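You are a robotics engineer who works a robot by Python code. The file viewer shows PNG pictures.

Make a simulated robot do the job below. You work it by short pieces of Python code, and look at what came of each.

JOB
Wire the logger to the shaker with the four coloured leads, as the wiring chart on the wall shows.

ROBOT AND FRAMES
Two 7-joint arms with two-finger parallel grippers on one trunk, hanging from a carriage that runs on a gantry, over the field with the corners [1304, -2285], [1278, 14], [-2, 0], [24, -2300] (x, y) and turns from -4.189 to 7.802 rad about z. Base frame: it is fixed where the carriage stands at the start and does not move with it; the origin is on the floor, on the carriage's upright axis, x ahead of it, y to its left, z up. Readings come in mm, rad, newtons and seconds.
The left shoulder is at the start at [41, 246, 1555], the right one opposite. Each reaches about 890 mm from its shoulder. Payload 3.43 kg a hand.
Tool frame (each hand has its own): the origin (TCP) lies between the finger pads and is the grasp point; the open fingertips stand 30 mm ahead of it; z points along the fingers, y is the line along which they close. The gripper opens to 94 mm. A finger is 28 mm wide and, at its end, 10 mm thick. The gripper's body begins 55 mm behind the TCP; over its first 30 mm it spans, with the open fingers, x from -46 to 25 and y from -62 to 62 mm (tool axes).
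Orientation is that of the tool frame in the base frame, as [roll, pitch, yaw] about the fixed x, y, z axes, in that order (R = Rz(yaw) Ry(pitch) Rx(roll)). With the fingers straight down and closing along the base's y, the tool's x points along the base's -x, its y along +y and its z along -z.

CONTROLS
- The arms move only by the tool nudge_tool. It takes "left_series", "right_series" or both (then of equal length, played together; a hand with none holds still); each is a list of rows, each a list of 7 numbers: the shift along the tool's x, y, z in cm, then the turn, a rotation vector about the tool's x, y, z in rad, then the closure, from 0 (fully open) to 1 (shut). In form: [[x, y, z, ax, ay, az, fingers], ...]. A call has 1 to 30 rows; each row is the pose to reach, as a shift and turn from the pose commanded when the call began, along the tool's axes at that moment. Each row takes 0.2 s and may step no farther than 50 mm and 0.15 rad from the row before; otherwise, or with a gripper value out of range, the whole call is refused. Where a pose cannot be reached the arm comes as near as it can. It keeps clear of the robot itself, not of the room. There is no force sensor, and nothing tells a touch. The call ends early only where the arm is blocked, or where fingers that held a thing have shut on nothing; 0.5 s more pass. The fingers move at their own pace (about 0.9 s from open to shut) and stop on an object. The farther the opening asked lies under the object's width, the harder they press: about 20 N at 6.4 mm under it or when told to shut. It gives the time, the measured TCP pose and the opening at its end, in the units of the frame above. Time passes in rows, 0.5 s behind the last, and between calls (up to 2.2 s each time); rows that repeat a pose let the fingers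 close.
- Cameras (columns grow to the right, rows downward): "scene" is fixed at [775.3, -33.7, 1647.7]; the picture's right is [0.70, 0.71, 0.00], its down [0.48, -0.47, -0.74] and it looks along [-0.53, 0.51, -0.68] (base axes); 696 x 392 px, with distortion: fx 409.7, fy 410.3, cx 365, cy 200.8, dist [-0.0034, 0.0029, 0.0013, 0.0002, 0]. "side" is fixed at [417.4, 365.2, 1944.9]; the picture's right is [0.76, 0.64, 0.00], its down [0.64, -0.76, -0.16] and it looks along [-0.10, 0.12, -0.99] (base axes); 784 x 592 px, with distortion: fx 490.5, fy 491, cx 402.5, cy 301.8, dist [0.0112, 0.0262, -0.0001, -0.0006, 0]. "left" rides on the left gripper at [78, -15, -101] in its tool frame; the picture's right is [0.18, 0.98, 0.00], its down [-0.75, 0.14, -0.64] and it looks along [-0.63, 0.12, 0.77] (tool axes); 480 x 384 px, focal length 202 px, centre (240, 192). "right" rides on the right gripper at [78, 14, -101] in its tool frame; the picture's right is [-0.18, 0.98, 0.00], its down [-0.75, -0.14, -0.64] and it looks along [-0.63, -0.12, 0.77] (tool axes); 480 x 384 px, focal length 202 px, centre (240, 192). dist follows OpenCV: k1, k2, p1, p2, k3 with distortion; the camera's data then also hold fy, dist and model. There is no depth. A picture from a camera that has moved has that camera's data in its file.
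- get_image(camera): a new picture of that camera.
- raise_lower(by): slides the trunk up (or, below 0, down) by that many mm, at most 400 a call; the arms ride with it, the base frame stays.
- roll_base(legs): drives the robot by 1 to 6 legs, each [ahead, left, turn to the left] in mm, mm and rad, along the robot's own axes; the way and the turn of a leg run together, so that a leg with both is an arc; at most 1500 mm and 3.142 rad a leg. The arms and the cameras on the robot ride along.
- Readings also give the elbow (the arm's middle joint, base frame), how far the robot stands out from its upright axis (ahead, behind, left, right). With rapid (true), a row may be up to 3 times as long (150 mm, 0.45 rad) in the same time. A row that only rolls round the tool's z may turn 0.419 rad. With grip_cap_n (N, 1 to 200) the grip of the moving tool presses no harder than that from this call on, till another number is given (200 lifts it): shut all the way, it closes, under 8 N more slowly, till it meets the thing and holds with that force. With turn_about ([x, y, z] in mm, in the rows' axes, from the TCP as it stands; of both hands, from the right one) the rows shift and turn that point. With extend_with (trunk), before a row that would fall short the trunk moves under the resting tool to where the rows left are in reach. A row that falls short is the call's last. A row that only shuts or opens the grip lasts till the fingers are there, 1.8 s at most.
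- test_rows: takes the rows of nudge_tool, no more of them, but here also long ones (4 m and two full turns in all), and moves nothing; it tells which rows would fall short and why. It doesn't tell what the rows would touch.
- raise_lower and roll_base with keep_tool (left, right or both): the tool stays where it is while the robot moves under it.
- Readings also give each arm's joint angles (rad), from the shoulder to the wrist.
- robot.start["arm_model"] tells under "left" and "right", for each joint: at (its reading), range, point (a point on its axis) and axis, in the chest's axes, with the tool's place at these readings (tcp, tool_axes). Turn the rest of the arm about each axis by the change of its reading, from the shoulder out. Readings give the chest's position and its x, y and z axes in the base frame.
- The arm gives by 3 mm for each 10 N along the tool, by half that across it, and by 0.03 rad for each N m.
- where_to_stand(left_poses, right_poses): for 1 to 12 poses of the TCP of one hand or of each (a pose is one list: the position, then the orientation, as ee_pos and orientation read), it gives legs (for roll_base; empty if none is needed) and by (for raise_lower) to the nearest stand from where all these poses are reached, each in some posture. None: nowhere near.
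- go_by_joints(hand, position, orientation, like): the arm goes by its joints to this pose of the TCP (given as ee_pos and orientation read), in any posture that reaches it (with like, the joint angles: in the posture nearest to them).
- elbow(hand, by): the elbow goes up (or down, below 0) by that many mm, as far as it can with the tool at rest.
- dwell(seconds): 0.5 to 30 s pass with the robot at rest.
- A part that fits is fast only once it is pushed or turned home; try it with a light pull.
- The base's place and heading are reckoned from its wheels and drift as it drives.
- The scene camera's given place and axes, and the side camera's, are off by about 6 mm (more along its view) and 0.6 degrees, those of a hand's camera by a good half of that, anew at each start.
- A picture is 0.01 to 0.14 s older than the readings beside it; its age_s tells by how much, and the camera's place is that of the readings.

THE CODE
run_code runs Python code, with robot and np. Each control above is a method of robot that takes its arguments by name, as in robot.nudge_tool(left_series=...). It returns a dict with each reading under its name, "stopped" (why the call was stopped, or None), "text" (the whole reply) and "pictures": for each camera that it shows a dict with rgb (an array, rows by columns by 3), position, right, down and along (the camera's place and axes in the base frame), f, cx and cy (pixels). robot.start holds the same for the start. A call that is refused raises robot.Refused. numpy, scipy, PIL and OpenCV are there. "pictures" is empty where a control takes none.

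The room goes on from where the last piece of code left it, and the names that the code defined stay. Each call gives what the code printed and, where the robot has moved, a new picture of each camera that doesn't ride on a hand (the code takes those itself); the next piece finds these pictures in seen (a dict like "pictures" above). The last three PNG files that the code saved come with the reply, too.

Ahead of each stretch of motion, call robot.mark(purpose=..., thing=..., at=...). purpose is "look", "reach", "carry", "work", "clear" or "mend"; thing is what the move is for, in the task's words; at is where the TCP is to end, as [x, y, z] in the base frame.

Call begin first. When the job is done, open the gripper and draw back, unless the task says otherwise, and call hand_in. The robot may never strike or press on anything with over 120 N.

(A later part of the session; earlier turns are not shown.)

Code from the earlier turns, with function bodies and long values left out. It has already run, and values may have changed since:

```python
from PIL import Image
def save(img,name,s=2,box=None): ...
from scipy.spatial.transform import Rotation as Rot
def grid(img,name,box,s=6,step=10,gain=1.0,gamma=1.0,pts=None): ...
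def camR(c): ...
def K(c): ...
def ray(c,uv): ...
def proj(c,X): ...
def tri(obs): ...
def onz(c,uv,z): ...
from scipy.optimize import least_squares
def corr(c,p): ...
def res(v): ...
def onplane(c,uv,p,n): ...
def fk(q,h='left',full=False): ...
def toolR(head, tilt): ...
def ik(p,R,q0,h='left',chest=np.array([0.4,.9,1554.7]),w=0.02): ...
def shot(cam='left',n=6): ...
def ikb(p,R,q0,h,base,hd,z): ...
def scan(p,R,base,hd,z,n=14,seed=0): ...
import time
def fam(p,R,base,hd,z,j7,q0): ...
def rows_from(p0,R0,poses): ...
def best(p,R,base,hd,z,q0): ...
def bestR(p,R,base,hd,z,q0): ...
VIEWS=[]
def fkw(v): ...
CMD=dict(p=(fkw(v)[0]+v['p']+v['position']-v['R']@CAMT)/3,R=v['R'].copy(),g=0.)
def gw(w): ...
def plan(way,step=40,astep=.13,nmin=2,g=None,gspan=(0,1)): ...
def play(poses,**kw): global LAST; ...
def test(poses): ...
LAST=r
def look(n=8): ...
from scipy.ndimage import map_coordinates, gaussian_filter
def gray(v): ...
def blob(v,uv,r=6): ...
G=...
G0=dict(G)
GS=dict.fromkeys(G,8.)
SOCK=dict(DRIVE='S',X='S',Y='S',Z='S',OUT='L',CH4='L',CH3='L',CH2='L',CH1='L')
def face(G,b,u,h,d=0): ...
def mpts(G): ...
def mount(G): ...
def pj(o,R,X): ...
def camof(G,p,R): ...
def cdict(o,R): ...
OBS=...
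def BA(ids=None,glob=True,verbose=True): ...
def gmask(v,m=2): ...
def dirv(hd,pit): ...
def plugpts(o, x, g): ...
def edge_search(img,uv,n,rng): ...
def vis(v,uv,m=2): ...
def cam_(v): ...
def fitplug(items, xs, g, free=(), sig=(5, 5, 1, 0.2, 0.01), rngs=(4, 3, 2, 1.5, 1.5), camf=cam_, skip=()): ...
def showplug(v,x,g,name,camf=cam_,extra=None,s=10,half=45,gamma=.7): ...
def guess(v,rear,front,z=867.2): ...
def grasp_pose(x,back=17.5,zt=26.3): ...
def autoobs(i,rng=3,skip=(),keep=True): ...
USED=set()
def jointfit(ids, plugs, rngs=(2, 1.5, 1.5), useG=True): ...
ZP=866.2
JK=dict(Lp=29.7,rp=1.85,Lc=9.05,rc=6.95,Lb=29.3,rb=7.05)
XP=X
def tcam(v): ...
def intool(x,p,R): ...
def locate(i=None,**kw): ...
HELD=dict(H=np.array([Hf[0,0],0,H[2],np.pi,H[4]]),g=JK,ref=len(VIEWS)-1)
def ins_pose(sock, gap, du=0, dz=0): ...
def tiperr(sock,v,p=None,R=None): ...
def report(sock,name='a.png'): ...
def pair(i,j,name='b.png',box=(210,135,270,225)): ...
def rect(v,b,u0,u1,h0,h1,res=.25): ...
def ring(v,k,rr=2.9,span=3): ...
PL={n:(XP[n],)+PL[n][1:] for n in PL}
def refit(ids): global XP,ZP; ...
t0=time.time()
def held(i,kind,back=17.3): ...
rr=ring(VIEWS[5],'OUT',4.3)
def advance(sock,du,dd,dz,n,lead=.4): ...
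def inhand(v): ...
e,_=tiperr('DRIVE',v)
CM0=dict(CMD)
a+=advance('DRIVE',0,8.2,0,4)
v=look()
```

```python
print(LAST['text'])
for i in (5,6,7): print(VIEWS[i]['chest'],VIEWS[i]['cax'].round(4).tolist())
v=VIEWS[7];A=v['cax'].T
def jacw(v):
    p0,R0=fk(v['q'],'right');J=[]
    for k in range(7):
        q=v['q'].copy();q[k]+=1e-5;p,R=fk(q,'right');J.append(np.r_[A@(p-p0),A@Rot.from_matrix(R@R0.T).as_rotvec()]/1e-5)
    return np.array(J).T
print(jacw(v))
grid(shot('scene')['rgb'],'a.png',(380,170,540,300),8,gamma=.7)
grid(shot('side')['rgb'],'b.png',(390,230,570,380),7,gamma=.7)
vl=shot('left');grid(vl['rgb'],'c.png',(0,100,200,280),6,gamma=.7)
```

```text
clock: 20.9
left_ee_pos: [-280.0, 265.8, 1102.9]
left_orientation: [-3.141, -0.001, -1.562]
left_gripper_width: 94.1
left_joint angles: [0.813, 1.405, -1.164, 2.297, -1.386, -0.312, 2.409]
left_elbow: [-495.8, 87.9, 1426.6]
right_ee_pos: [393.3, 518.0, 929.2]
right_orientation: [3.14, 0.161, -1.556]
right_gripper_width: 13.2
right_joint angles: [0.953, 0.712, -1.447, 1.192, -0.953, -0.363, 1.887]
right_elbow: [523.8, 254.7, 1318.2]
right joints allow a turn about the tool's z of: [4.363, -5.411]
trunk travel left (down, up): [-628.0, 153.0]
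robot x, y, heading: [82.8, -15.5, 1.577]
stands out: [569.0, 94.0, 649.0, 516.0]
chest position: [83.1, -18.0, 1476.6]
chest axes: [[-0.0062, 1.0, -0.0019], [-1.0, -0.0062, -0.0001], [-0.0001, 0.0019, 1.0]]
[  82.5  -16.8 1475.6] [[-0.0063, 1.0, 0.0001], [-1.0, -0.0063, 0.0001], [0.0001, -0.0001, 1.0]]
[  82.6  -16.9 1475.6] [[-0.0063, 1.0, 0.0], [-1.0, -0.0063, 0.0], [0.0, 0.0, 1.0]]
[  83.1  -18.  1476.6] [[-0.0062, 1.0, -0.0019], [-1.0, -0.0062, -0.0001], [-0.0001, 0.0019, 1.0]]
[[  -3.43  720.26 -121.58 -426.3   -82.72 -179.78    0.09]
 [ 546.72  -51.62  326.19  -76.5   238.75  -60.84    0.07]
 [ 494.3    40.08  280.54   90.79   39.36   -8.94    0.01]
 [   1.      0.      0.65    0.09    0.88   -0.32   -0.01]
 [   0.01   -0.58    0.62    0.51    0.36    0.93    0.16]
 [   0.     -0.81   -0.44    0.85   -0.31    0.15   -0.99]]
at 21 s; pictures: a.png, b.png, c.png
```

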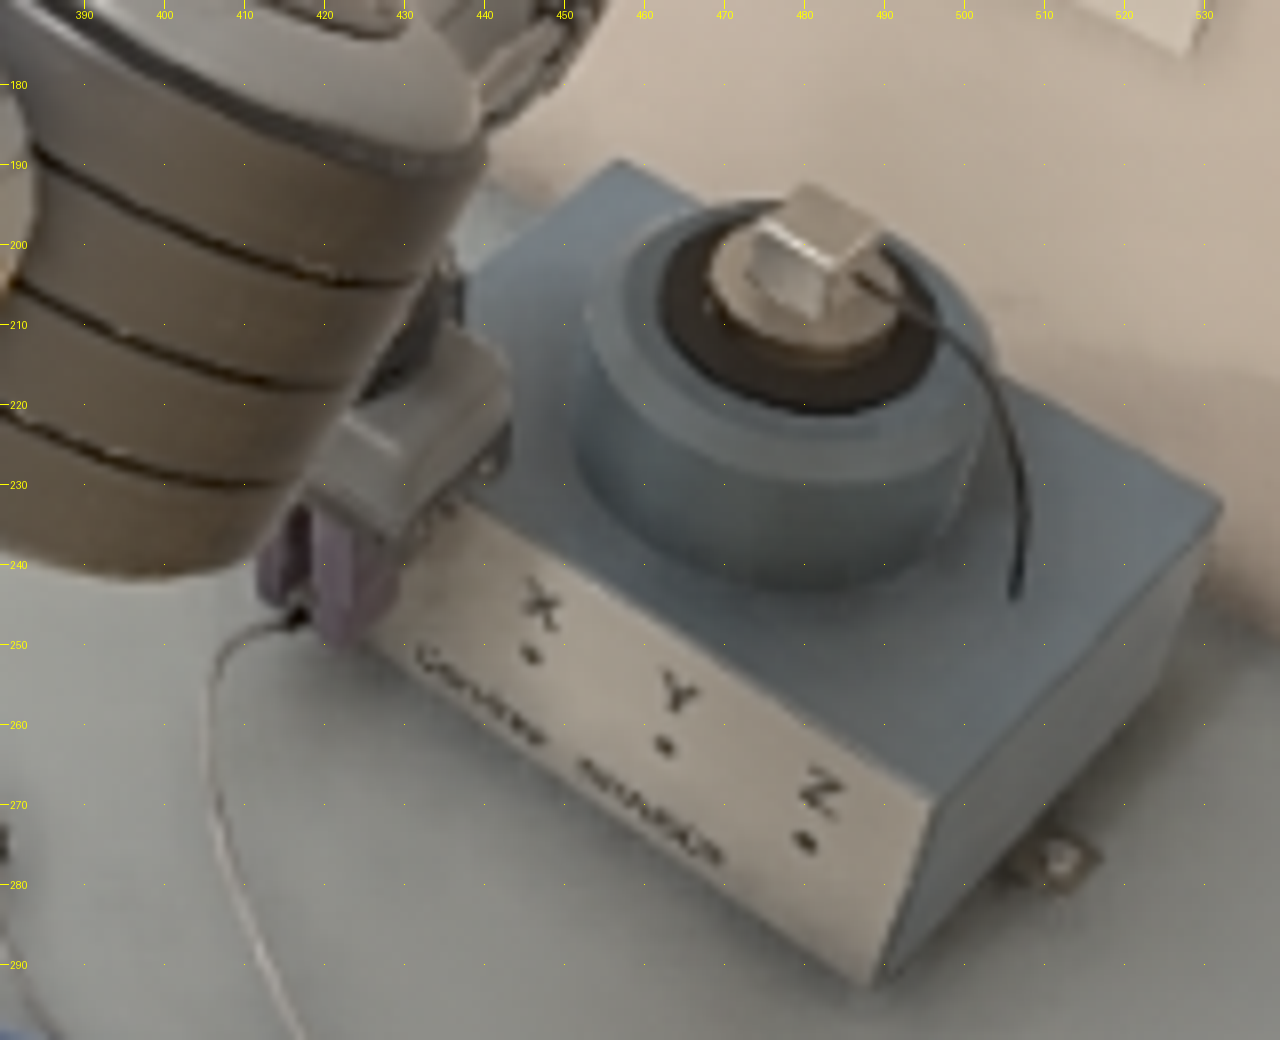

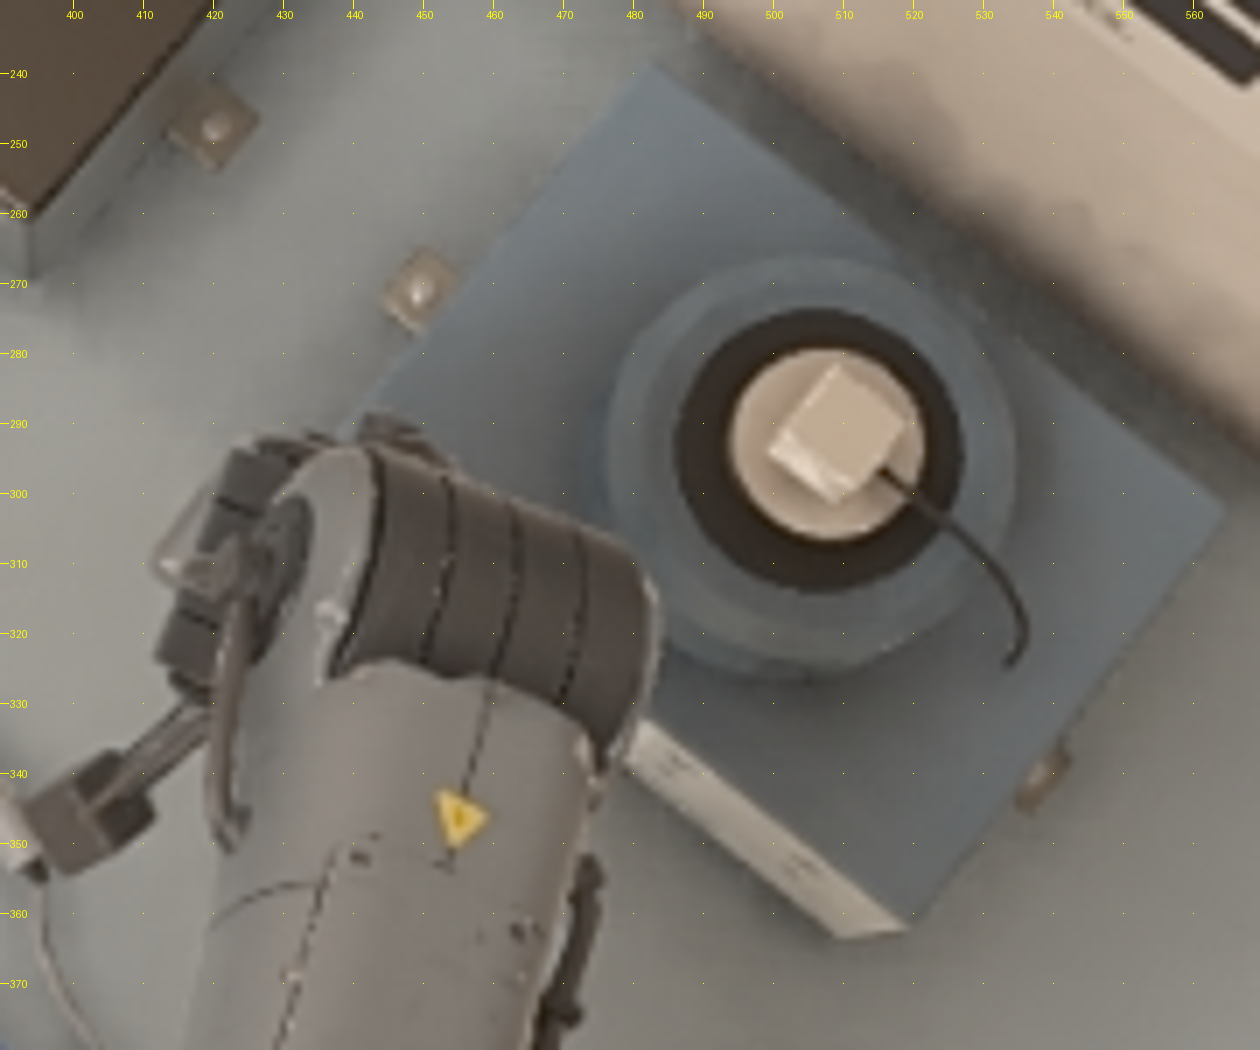

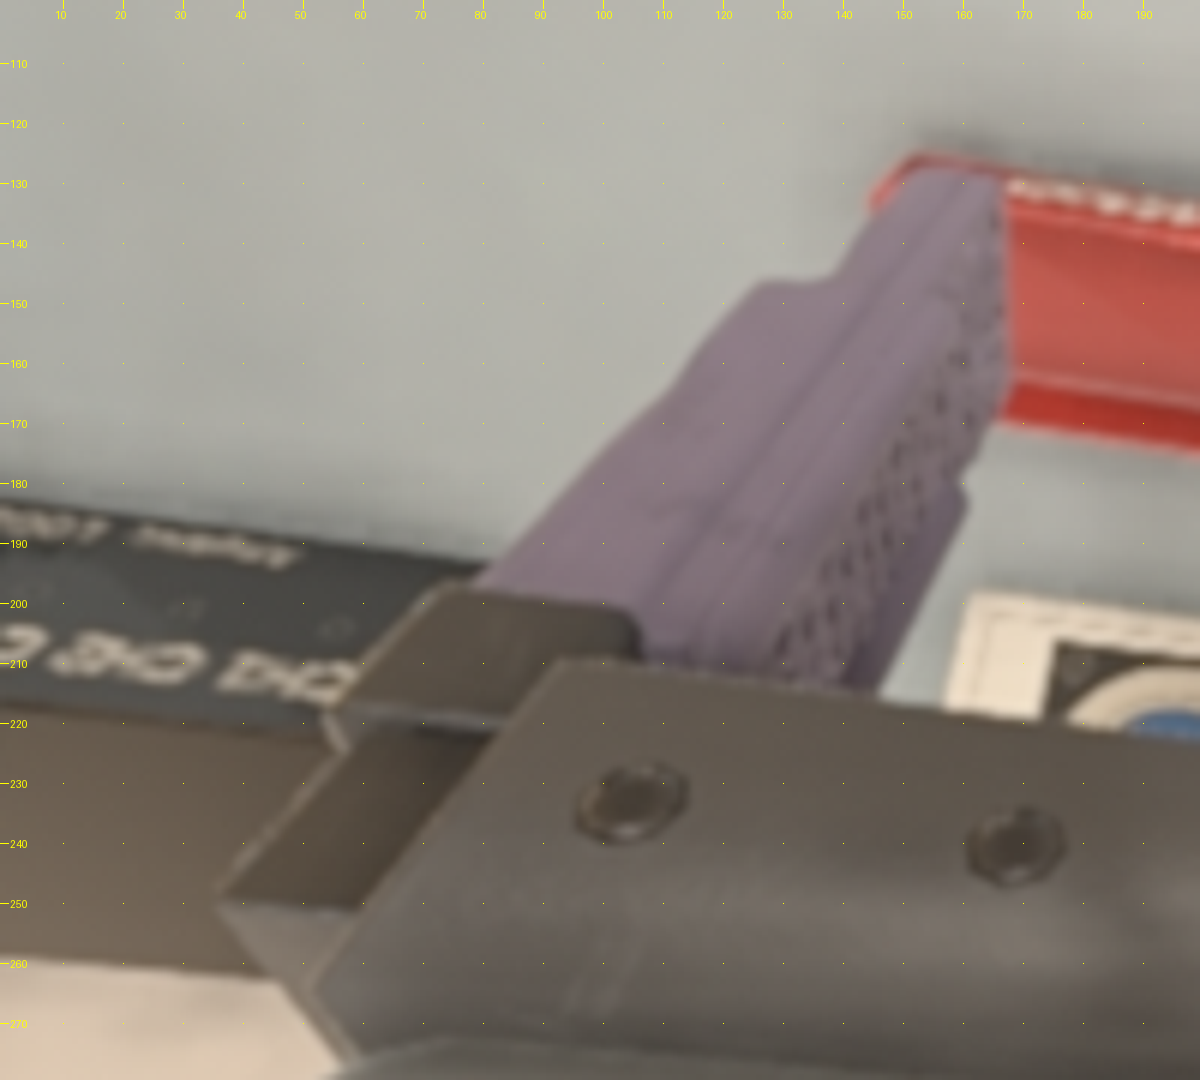

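```python
def press(sock,dd,n,rx=0,du=0,dz=0):
    Rb=Rot.from_euler('z',G[SOCK[sock]+'a']).as_matrix();c=np.array([0,0,26.]);g0=CMD['p']+CMD['R']@c;out=[]
    for i in range(1,n+1):
        R=Rot.from_rotvec([np.radians(rx)*i/n,0,0]).as_matrix()@CMD['R'];out.append((g0+Rb@np.array([du,dd,dz])*i/n-R@c,R,CMD['g']))
    return out
def check(sock,ref=None):
    v=look();locate(skip=(sock,));report(sock);inhand(v);pair(len(VIEWS)-2 if ref is None else ref,len(VIEWS)-1);print('chest',v['chest'],v['cax'][2]);return v
play(press('DRIVE',3,3,1.2));v=check('DRIVE')
```

```text
t 21.7 cmd [393.96 528.56 929.59] err [ 1.14 -8.96 -0.99] rot [-1.48  0.25  0.41] w 13.2 q [0.949, 0.717, -1.447, 1.201, -0.937, -0.368, 1.881] el [526.9, 252.3, 1320.4] chest 1476.6
view 8 cam in tool [  78.36   16.67 -102.13] [-0.02 -0.03 -0.02]
view 8 fit-read [-1.2  -0.37  0.16] [-0.01  0.03  0.01] fit-cmd [-0.06 -9.33 -0.83] [-1.49  0.28  0.42] fit-fk [-0.07  0.49 -0.57]
X [-0.1  0.1] Y [0.1 0.1] Z [ 0.1 -0. ] SflbSfrb [ 0.1 -0.  -0.4 -0.2 -0.3] SfltSfrt [ 0.1  0.1  0.  -0.  -0.2] SfrbSfrt [-0.1  0.1  0.3 -0.5 -0.3] LflbLfrb [-0.  -0.1 -0.1 -0.1 -0. ] LfrbLfrt [-0.  -0.1  0.   0.1  0. ] 
tip-socket (u,depth,z), angles: vision [ 0.07 24.47 -0.84] [-0.34 -0.32]  fk [ 0.08 23.95 -0.34] [-0.42 -0.4 ]  cmd [ 0.73 34.45  1.33] [0.07 1.17]
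slip [-0.11 -0.02] 0.13
chest [  82.9  -18.3 1476.6] [0. 0. 1.]
at 22 s; pictures: scene, side, a.png, b.png
```

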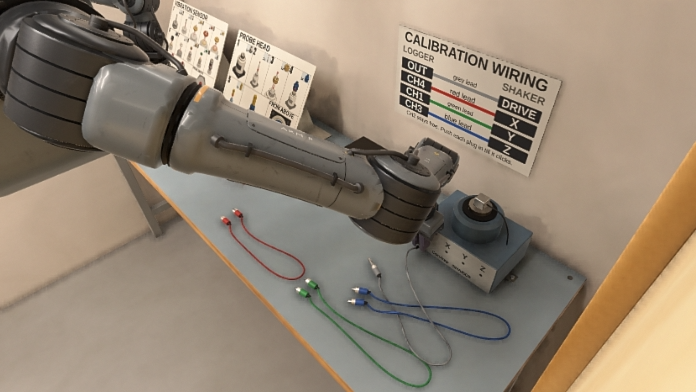

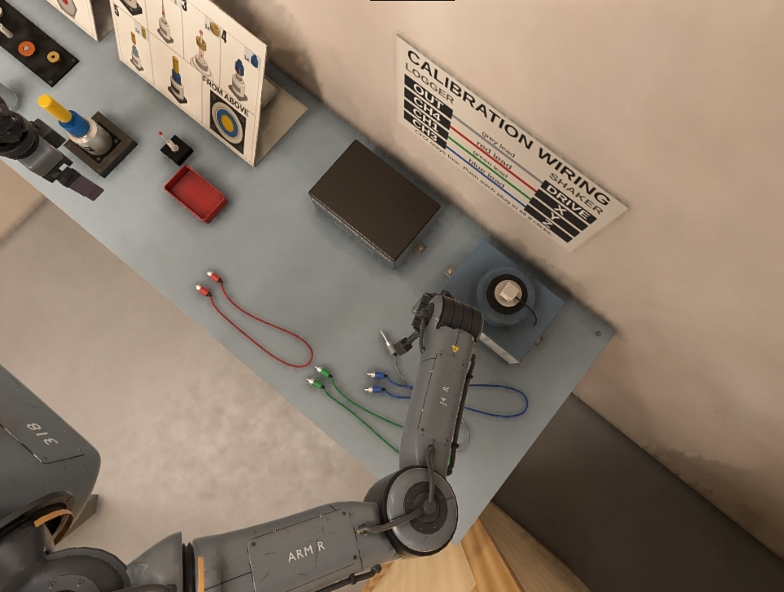

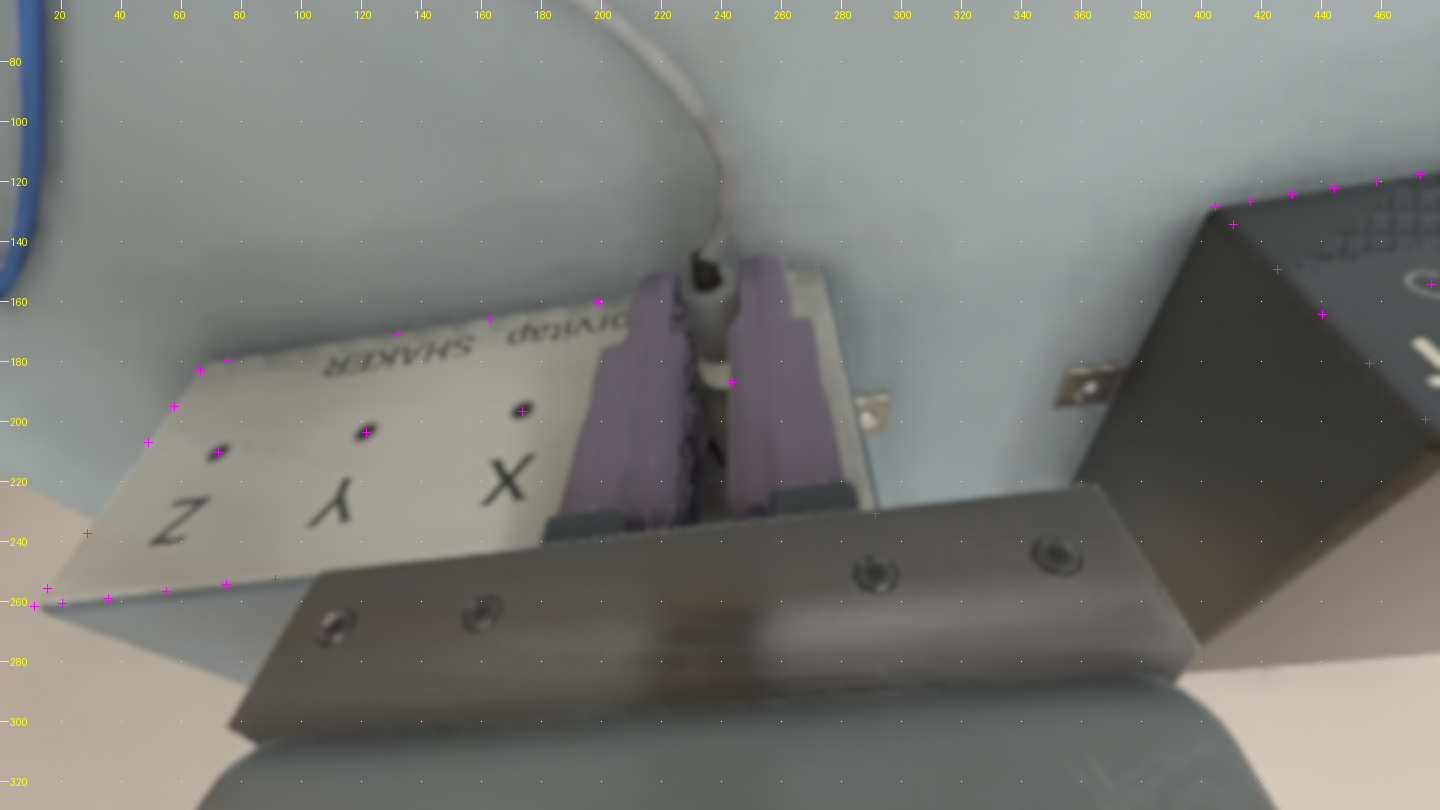

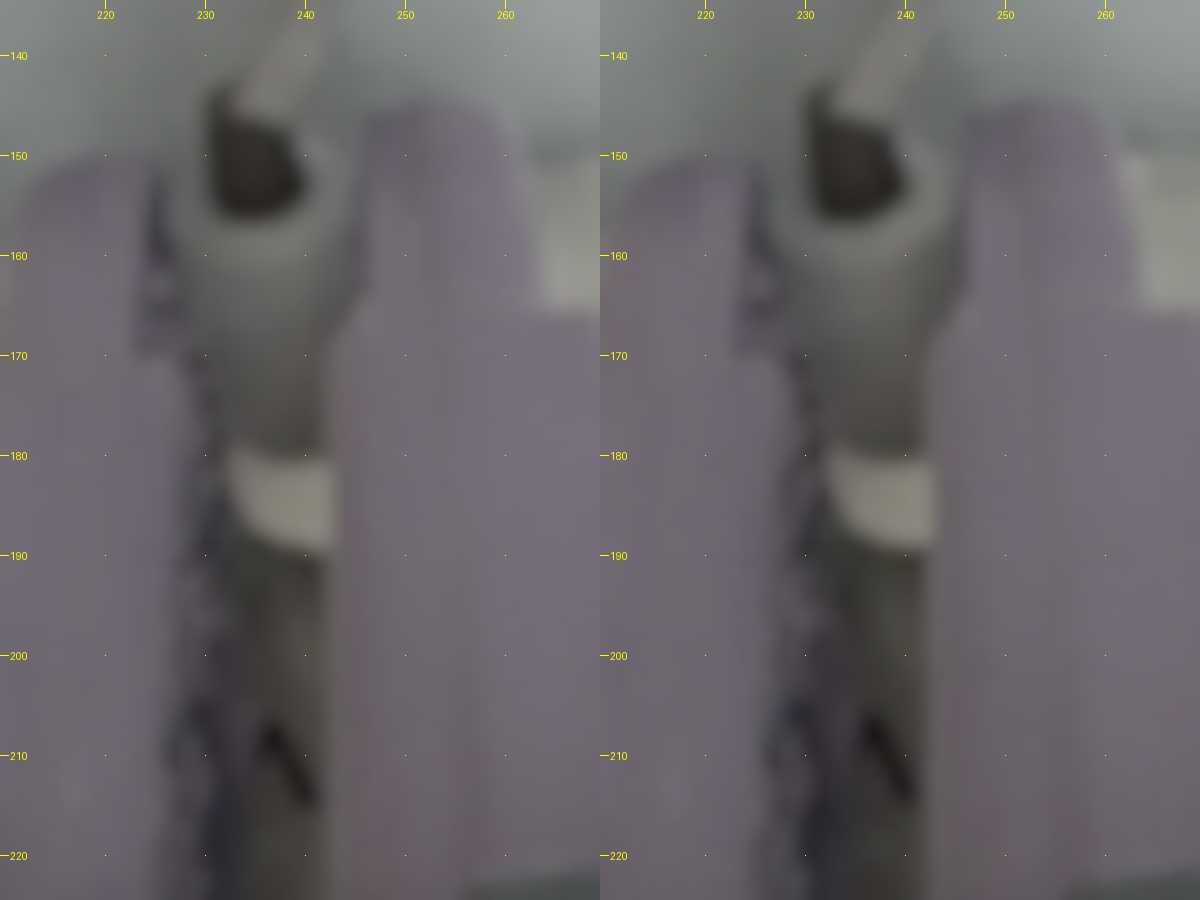

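```python
play(press('DRIVE',5,4,.5,dz=.3));v=check('DRIVE');print(v['cax'].round(4).tolist())
```

```text
t 23.0 cmd [393.91 533.34 929.84] err [ -0.11 -10.74   0.06] rot [-1.64  0.09  0.26] w 13.2 q [0.949, 0.712, -1.445, 1.192, -0.932, -0.372, 1.878] el [526.2, 252.4, 1320.6] chest 1476.6
view 9 cam in tool [  78.13   15.87 -100.18] [ 0.   -0.13  0.02]
view 9 fit-read [-0.23 -0.08 -1.01] [-0.    0.02 -0.03] fit-cmd [ -0.34 -10.82  -0.95] [-1.64  0.11  0.23] fit-fk [-0.89  0.95 -0.15]
X [-0.1  0.2] Y [0.1 0. ] Z [ 0.1 -0. ] SflbSfrb [-0.2 -0.3 -0.1 -0.  -0.5] SfltSfrt [ 0.1  0.  -0.1  0.  -0.1] SfrbSfrt [-0.   0.2  0.4 -0.7 -0.3] LflbLfrb [-0.1 -0.1 -0.1 -0.1 -0. ] LfrbLfrt [ 0.2 -0.3 -0.3 -0.   0.2] 
tip-socket (u,depth,z), angles: vision [ 0.01 27.92 -0.39] [-0.16  0.03]  fk [ 0.86 26.92 -0.32] [-0.2  -0.06]  cmd [ 0.73 39.44  2.03] [0.07 1.67]
slip [-0.29  0.08] 0.17
chest [  83.   -18.4 1476.6] [-0.  0.  1.]
[[-0.0063, 1.0, -0.0025], [-1.0, -0.0063, -0.0001], [-0.0001, 0.0025, 1.0]]
at 23 s; pictures: scene, side, a.png, b.png
```

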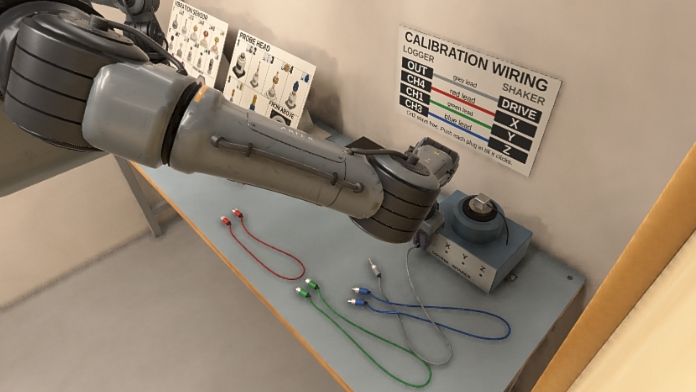

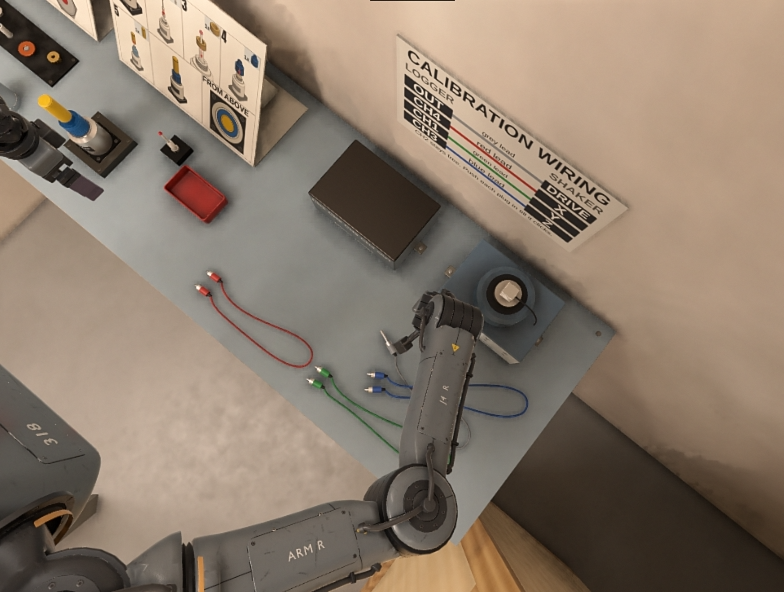

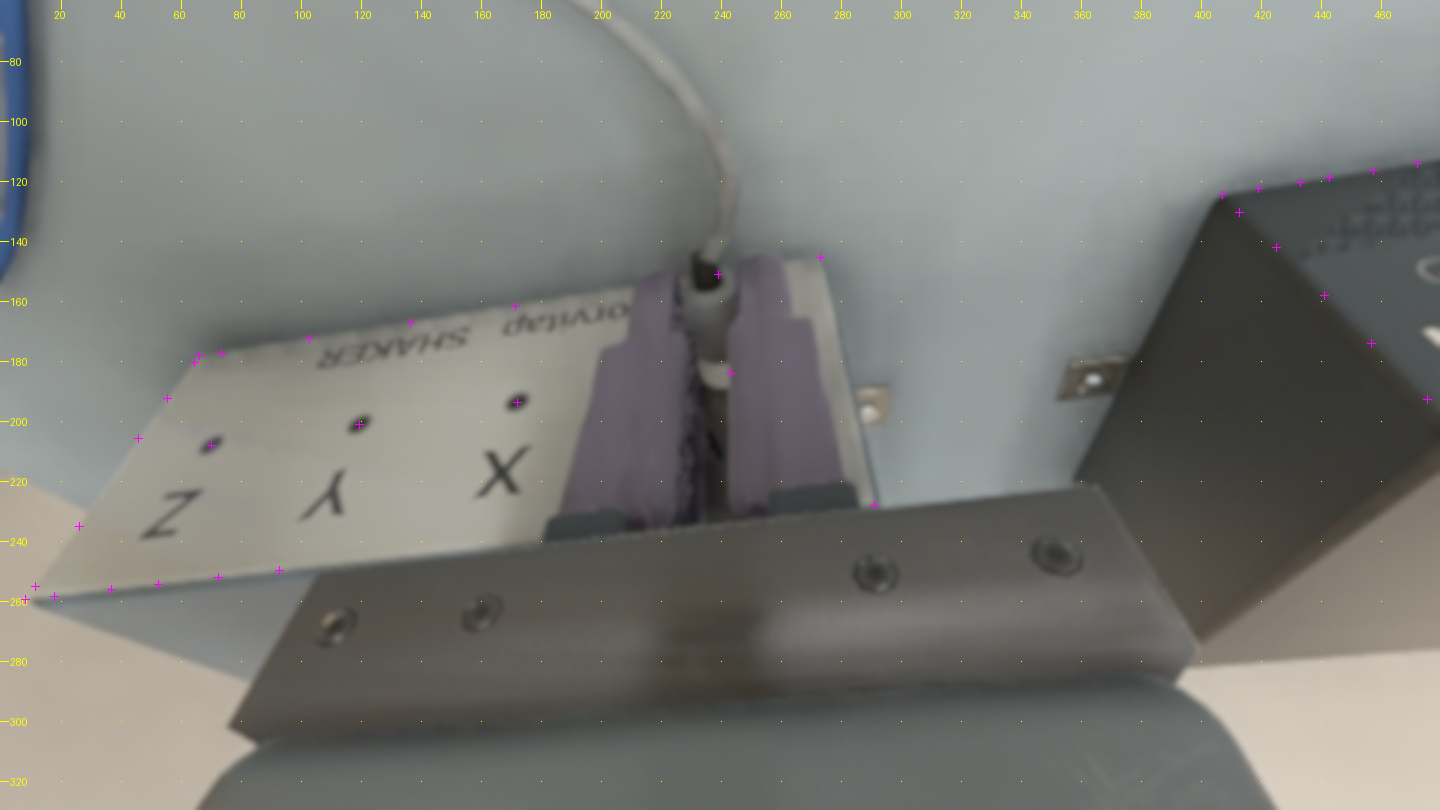

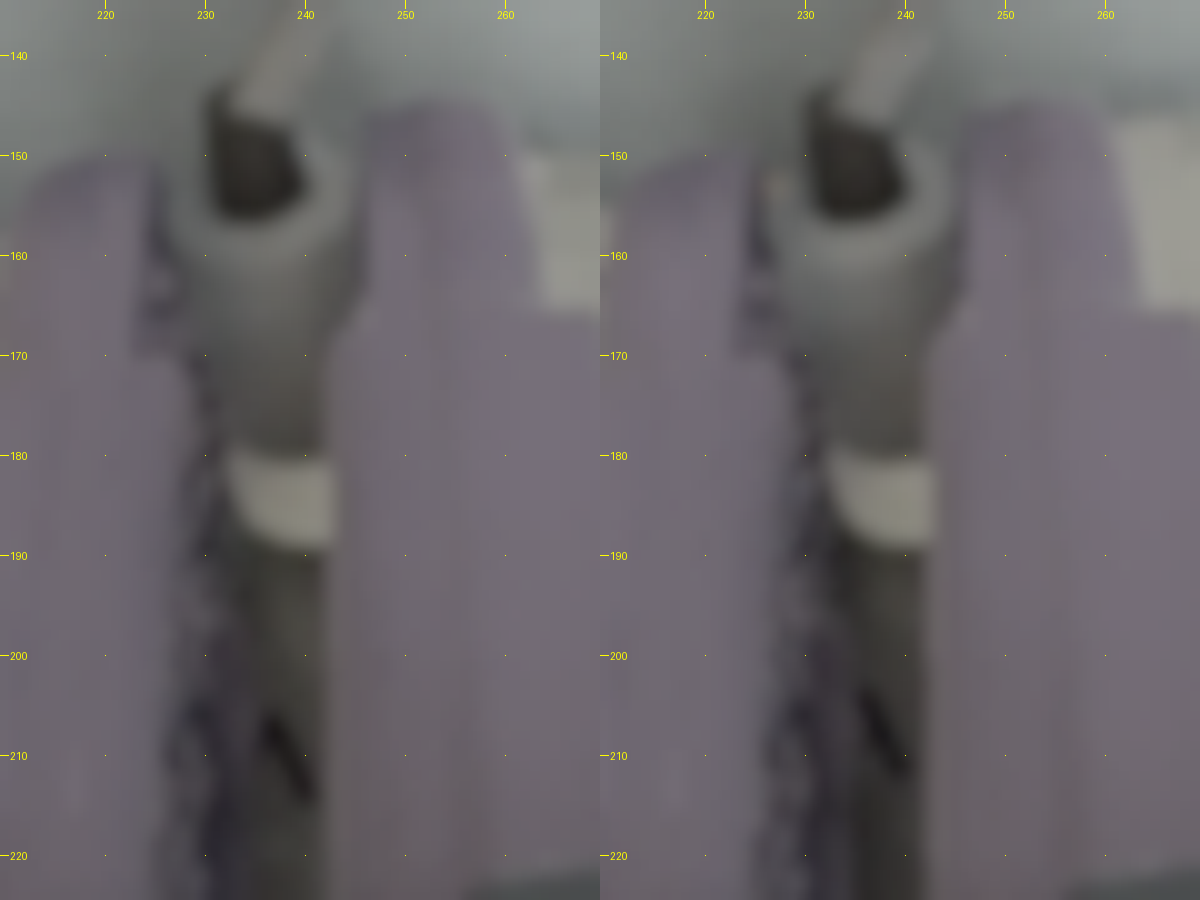

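```python
play(press('DRIVE',5.5,4,.4,dz=.3));v=check('DRIVE');print(v['cax'].round(4).tolist())
```

```text
t 24.0 cmd [393.85 538.66 930.11] err [  0.35 -14.46  -1.41] rot [-1.92 -0.03  0.18] w 13.6 q [0.953, 0.702, -1.443, 1.175, -0.93, -0.372, 1.873] el [524.8, 255.0, 1319.0] chest 1475.7
view 10 cam in tool [  76.37   15.84 -100.08] [ 0.04 -0.25 -0.03]
view 10 fit-read [-0.71  1.8  -0.  ] [ 0.07  0.04 -0.04] fit-cmd [ -0.36 -12.67  -1.41] [-1.85  0.01  0.14] fit-fk [0.22 1.09 0.18]
X [-0.   0.2] Y [0.1 0. ] Z [ 0.1 -0. ] SflbSfrb [ 0.   0.1  0.1 -0.2 -0.1] SfltSfrt [ 0.   0.  -0.  -0.  -0.1] SfrbSfrt [ 0.1 -0.2  0.3 -0.6 -0.5] LflbLfrb [-0.2 -0.  -0.  -0.   0. ] LfrbLfrt [ 0.  -0.  -0.3  0.1 -0. ] 
tip-socket (u,depth,z), angles: vision [ 0.09 31.48 -0.42] [-0.07  0.22]  fk [-0.08 30.39 -0.6 ] [-0.02  0.22]  cmd [ 0.73 44.93  2.65] [0.07 2.07]
slip [0.68 0.09] 0.2
chest [  82.1  -19.8 1475.7] [-0.  0.  1.]
[[-0.0062, 1.0, -0.0031], [-1.0, -0.0062, -0.0001], [-0.0001, 0.0031, 1.0]]
at 24 s; pictures: scene, side, a.png, b.png
```

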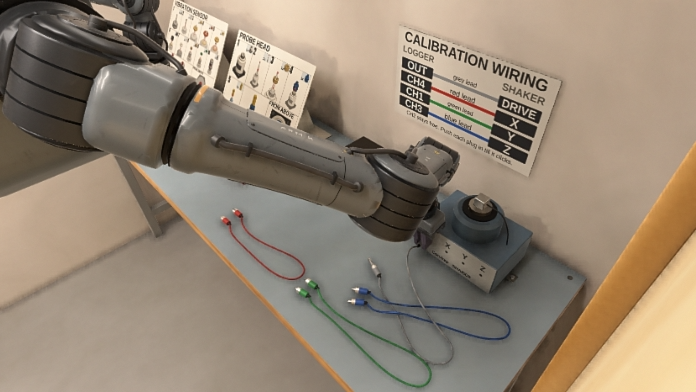

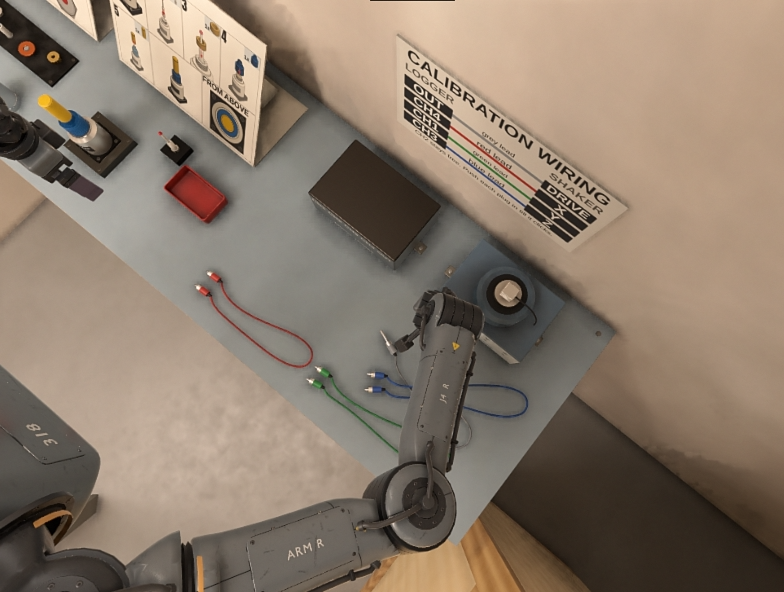

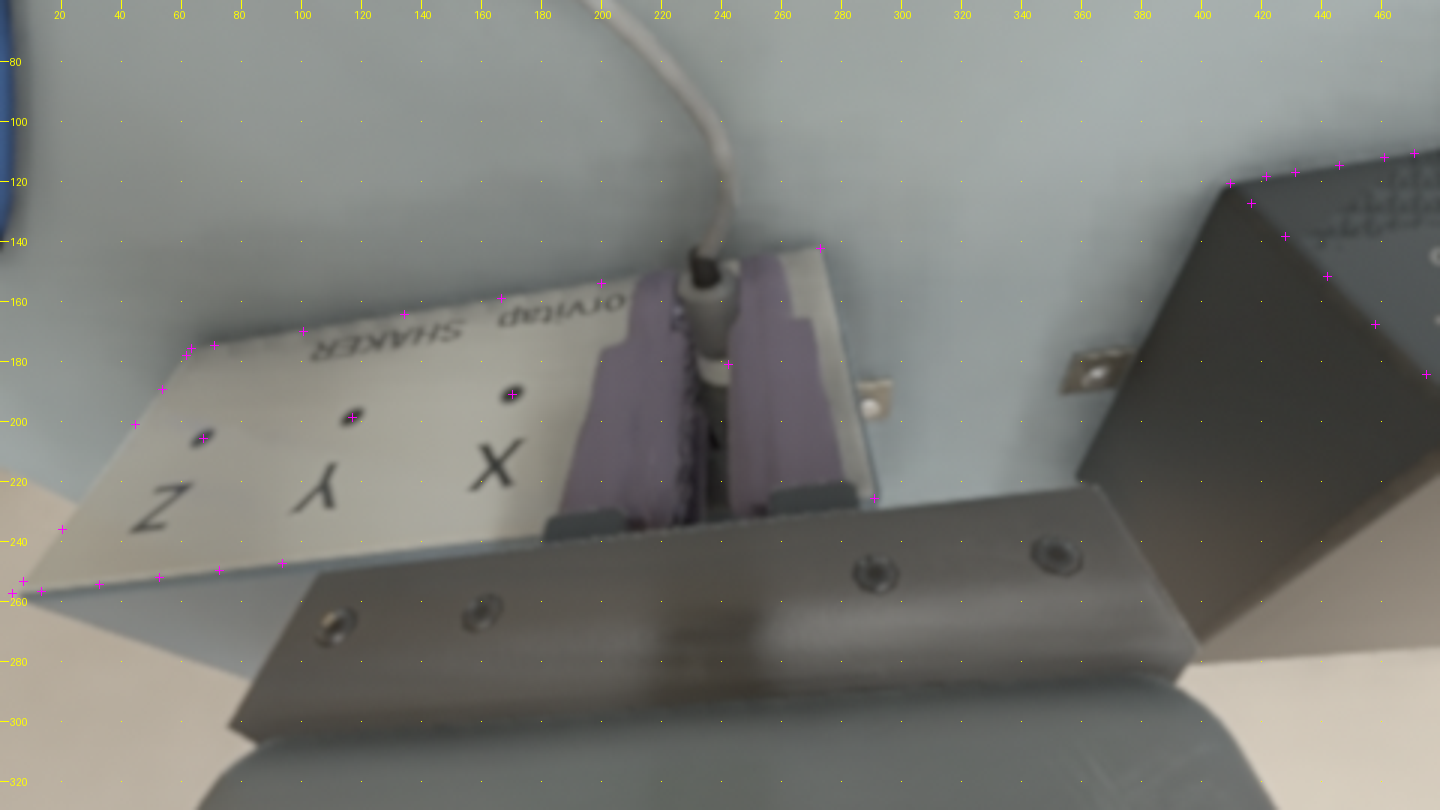

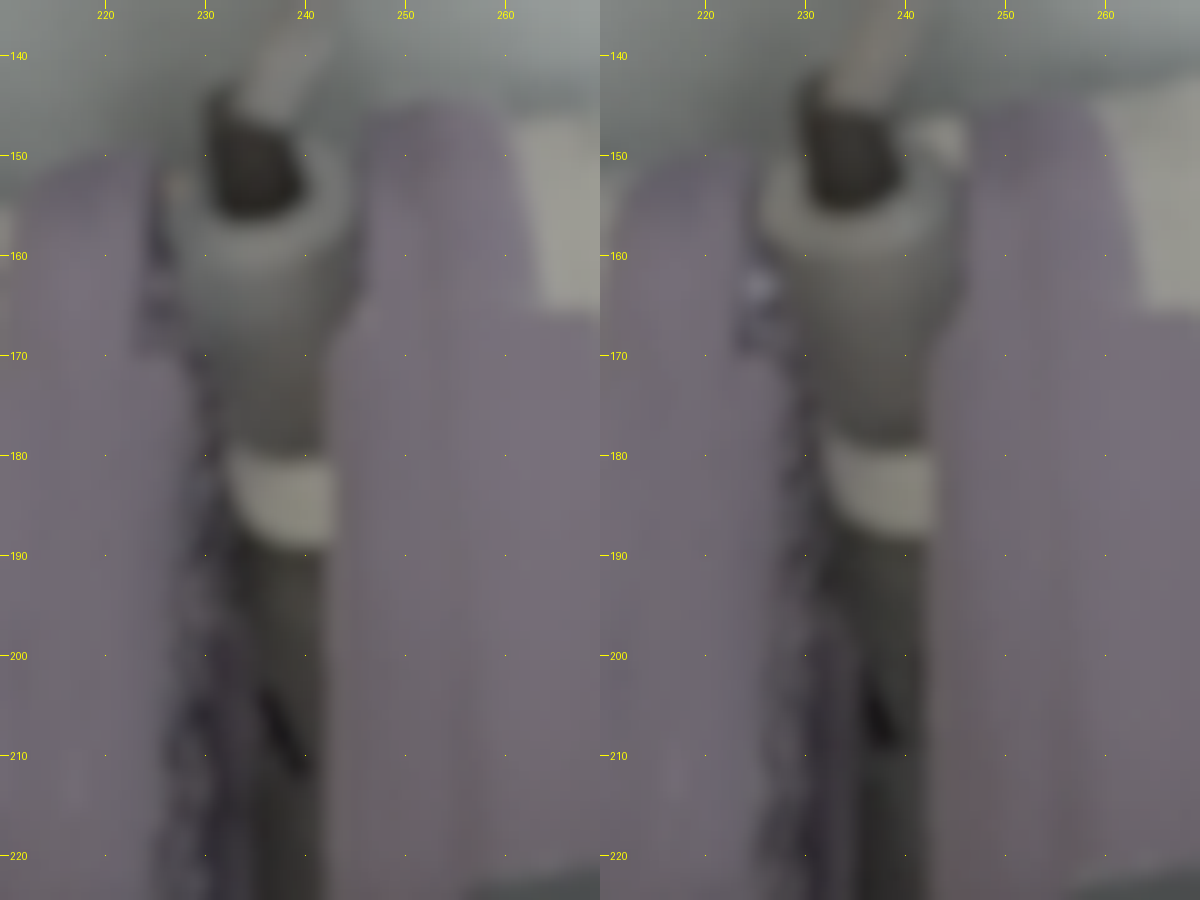

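```python
robot.mark(purpose='work',thing='light pull on grey plug in DRIVE',at=[394,522,929])
play(press('DRIVE',-18.5,6,-2.6,dz=-.8));v=check('DRIVE');print(v['cax'].round(4).tolist())
```

```text
t 25.6 cmd [394.05 521.32 929.53] err [-0.05  2.88 -0.43] rot [ 0.51 -0.03 -0.16] w 13.5 q [0.962, 0.712, -1.47, 1.192, -0.929, -0.363, 1.897] el [521.8, 255.2, 1321.9] chest 1476.0
view 11 cam in tool [  76.8    14.88 -100.79] [-0.07 -0.17 -0.03]
view 11 fit-read [-0.79  1.74  0.14] [ 0.08  0.12 -0.02] fit-cmd [-0.84  4.62 -0.29] [ 0.59  0.08 -0.18] fit-fk [-1.    0.18 -0.36]
X [-0.   0.2] Y [0.1 0.1] Z [ 0.2 -0. ] SflbSfrb [-0.  -0.1  0.1 -0.  -0.3] SfltSfrt [ 0.1  0.  -0.  -0.1 -0.1] SfrbSfrt [-0.1 -0.1  0.4 -0.5 -0.5] LflbLfrb [-0.1 -0.  -0.   0.   0.1] LfrbLfrt [-0.2  0.2 -0.3  0.1  0.2] 
tip-socket (u,depth,z), angles: vision [ 0.06 31.36 -0.02] [0.25 0.06]  fk [ 1.07 31.1   0.22] [ 0.18 -0.07]  cmd [ 0.73 26.47 -0.25] [ 0.07 -0.53]
slip [0.38 0.18] 0.26
chest [  82.   -15.3 1476. ] [ 0. -0.  1.]
[[-0.0068, 1.0, 0.0008], [-1.0, -0.0068, 0.0001], [0.0001, -0.0008, 1.0]]
at 26 s; pictures: scene, side, a.png, b.png
```

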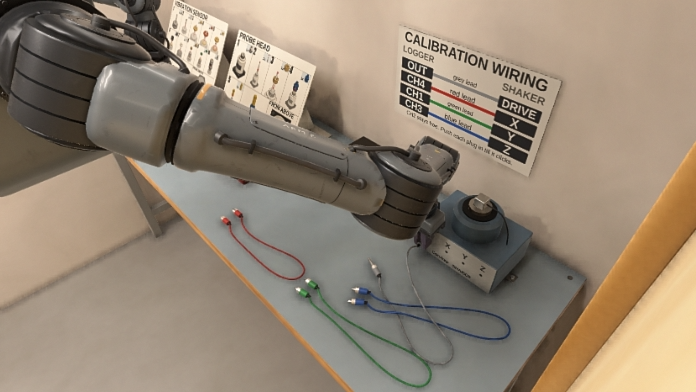

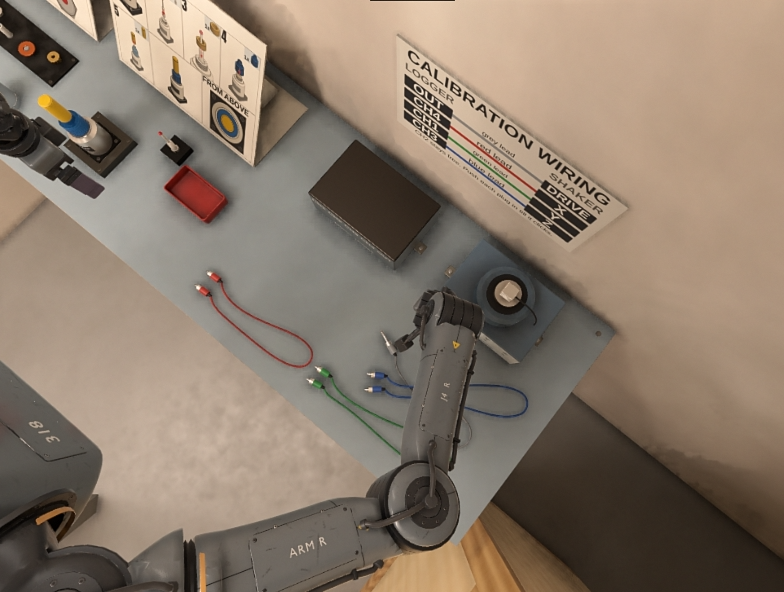

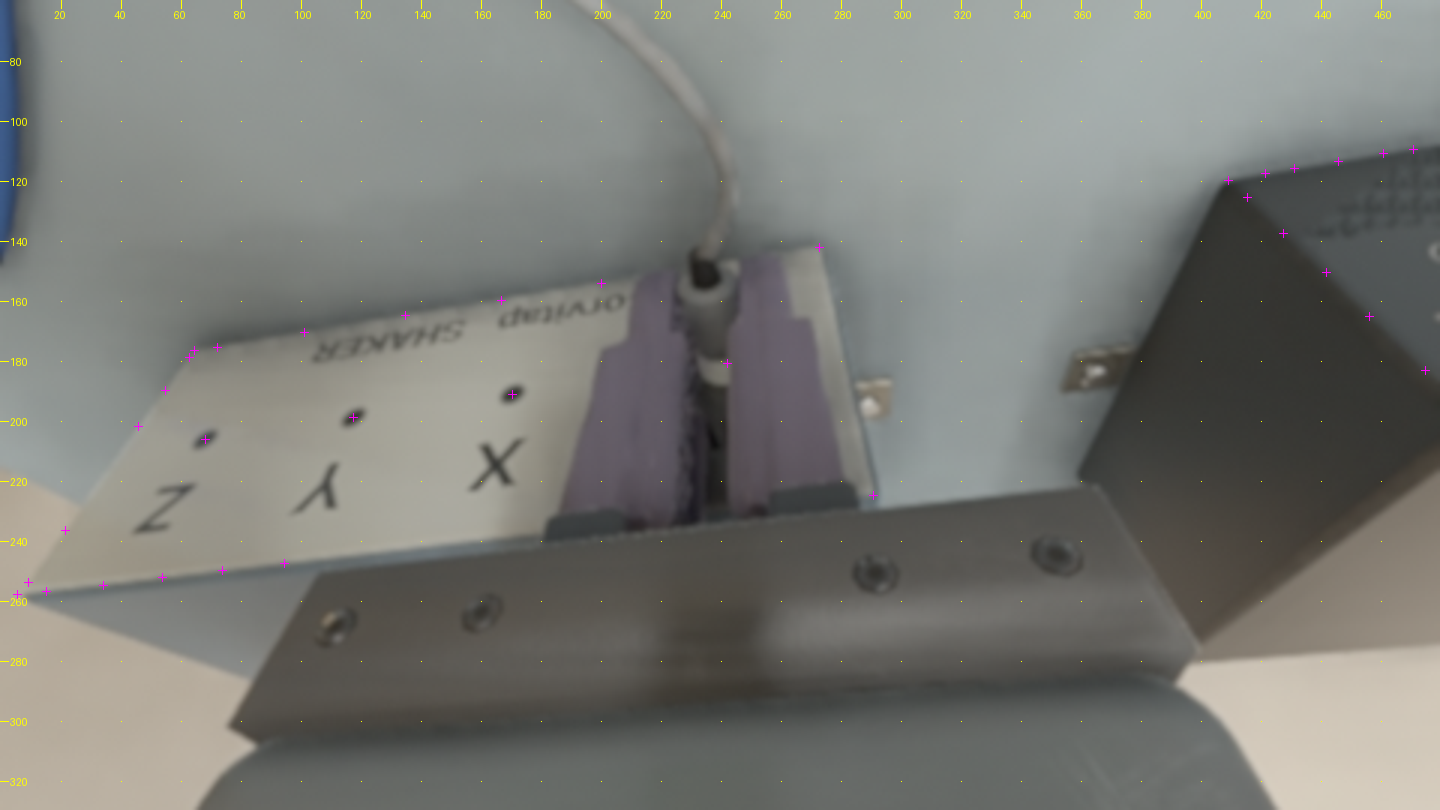

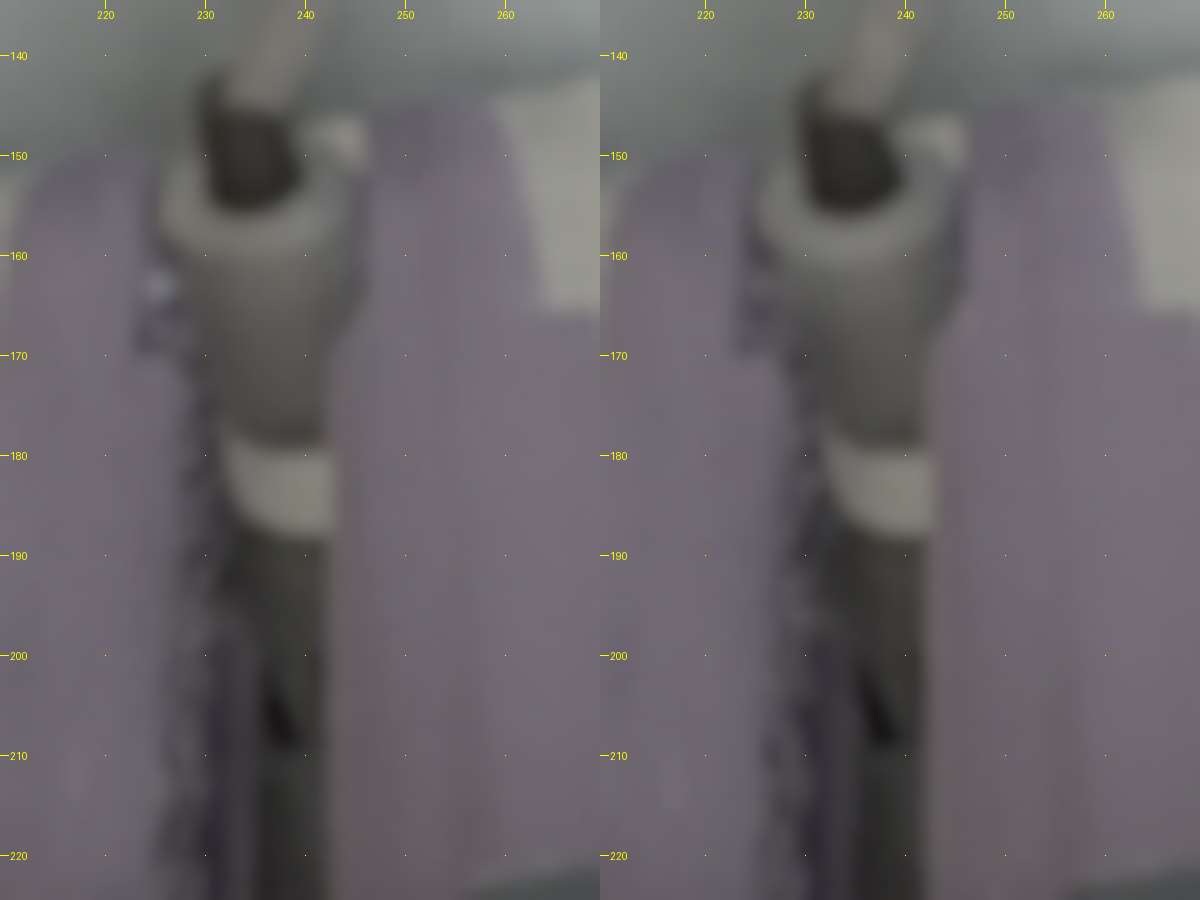

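```python
def release_rows(w=31):
    p=CMD['p'];return [(p+[0,1.5,0],CMD['R'],gw(w)),(p+[0,2.5,0],CMD['R'],gw(w)),(p+[0,2,.2],CMD['R'],gw(w))]
def chain(first,way,**kw):
    c=dict(CMD);CMD.update(p=first[-1][0],R=first[-1][1],g=first[-1][2]);out=first+plan(way,**kw);CMD.update(c);return out
def letgo(thing,w=31):
    robot.mark(purpose='clear',thing=thing,at=(CMD['p']-CMD['R'][:,2]*28).tolist())
    play([(CMD['p'],CMD['R'],gw(w))])
letgo('grey plug in DRIVE')
pg,Rg=grasp_pose(XP['y1'])
robot.mark(purpose='reach',thing='grey lead, plug for logger OUT',at=pg.tolist())
play(plan([(CMD['p']+[0,-10,26],CMD['R']),(pg-Rg[:,2]*45,Rg)],step=22))
v=look();locate();grid(v['rgb'],'a.png',(0,0,480,290),3,step=20,gamma=.7)
xs,_,e=fitplug([(0,v)],[XP['y1']],JK,sig=(5,5,.05,.2,.002));print(xs*[1,1,1,57.3,57.3],e,XP['y1'])
showplug(v,xs[0],JK,'b.png')
def seated(v,sock,kind,name='c.png'):
    x=np.array([*mpts(G)[sock],np.pi/2+G[SOCK[sock]+'a'],0]);xs,_,e=fitplug([(0,v)],[x],kind,sig=(.3,5,.1,.005,.005),rngs=(2.5,1.5),skip=('pin','tip'));print(sock,'collar-face',xs[0,:3]-x[:3],round(e,2));showplug(v,x,{**kind,'Lp':.1},name)
seated(v,'DRIVE',JK)
```

```text
t 27.2 cmd [394.05 521.32 929.53] err [-0.65 -0.02 -0.13] rot [ 0.05 -0.04 -0.22] w 31.3 q [0.962, 0.712, -1.468, 1.196, -0.941, -0.361, 1.902] el [523.2, 254.8, 1322.0] chest 1475.3
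t 30.7 cmd [371.14 400.77 936.98] err [-0.04 -0.07 -0.68] rot [ 0.14 -0.2   0.1 ] w 31.3 q [0.981, 0.946, -1.656, 1.621, -0.859, -0.257, 0.888] el [584.3, 211.7, 1350.0] chest 1475.2
view 12 cam in tool [  76.43   15.43 -100.42] [-0.02 -0.08  0.11]
view 12 fit-read [-0.22  0.1  -0.36] [ 0.02 -0.03 -0.04] fit-cmd [-0.25  0.03 -1.03] [ 0.17 -0.24  0.06] fit-fk [-0.52 -1.57  0.27]
SflbSfrb [ 0.1  0.2  0.4 -0.2  0. ] SfltSfrt [-0.3 -0.  -0.1  0.  -0. ] SflbSflt [-0.2 -0.1 -0.1  0.1  0. ] 
[[343.05 410.85 866.76 162.28  -0.02]] 0.33485064347848015 [342.95 410.69 866.76   2.8    0.  ]
DRIVE collar-face [-0.35  0.71  0.01] 0.32
at 31 s; pictures: scene, side, a.png, b.png, c.png
```

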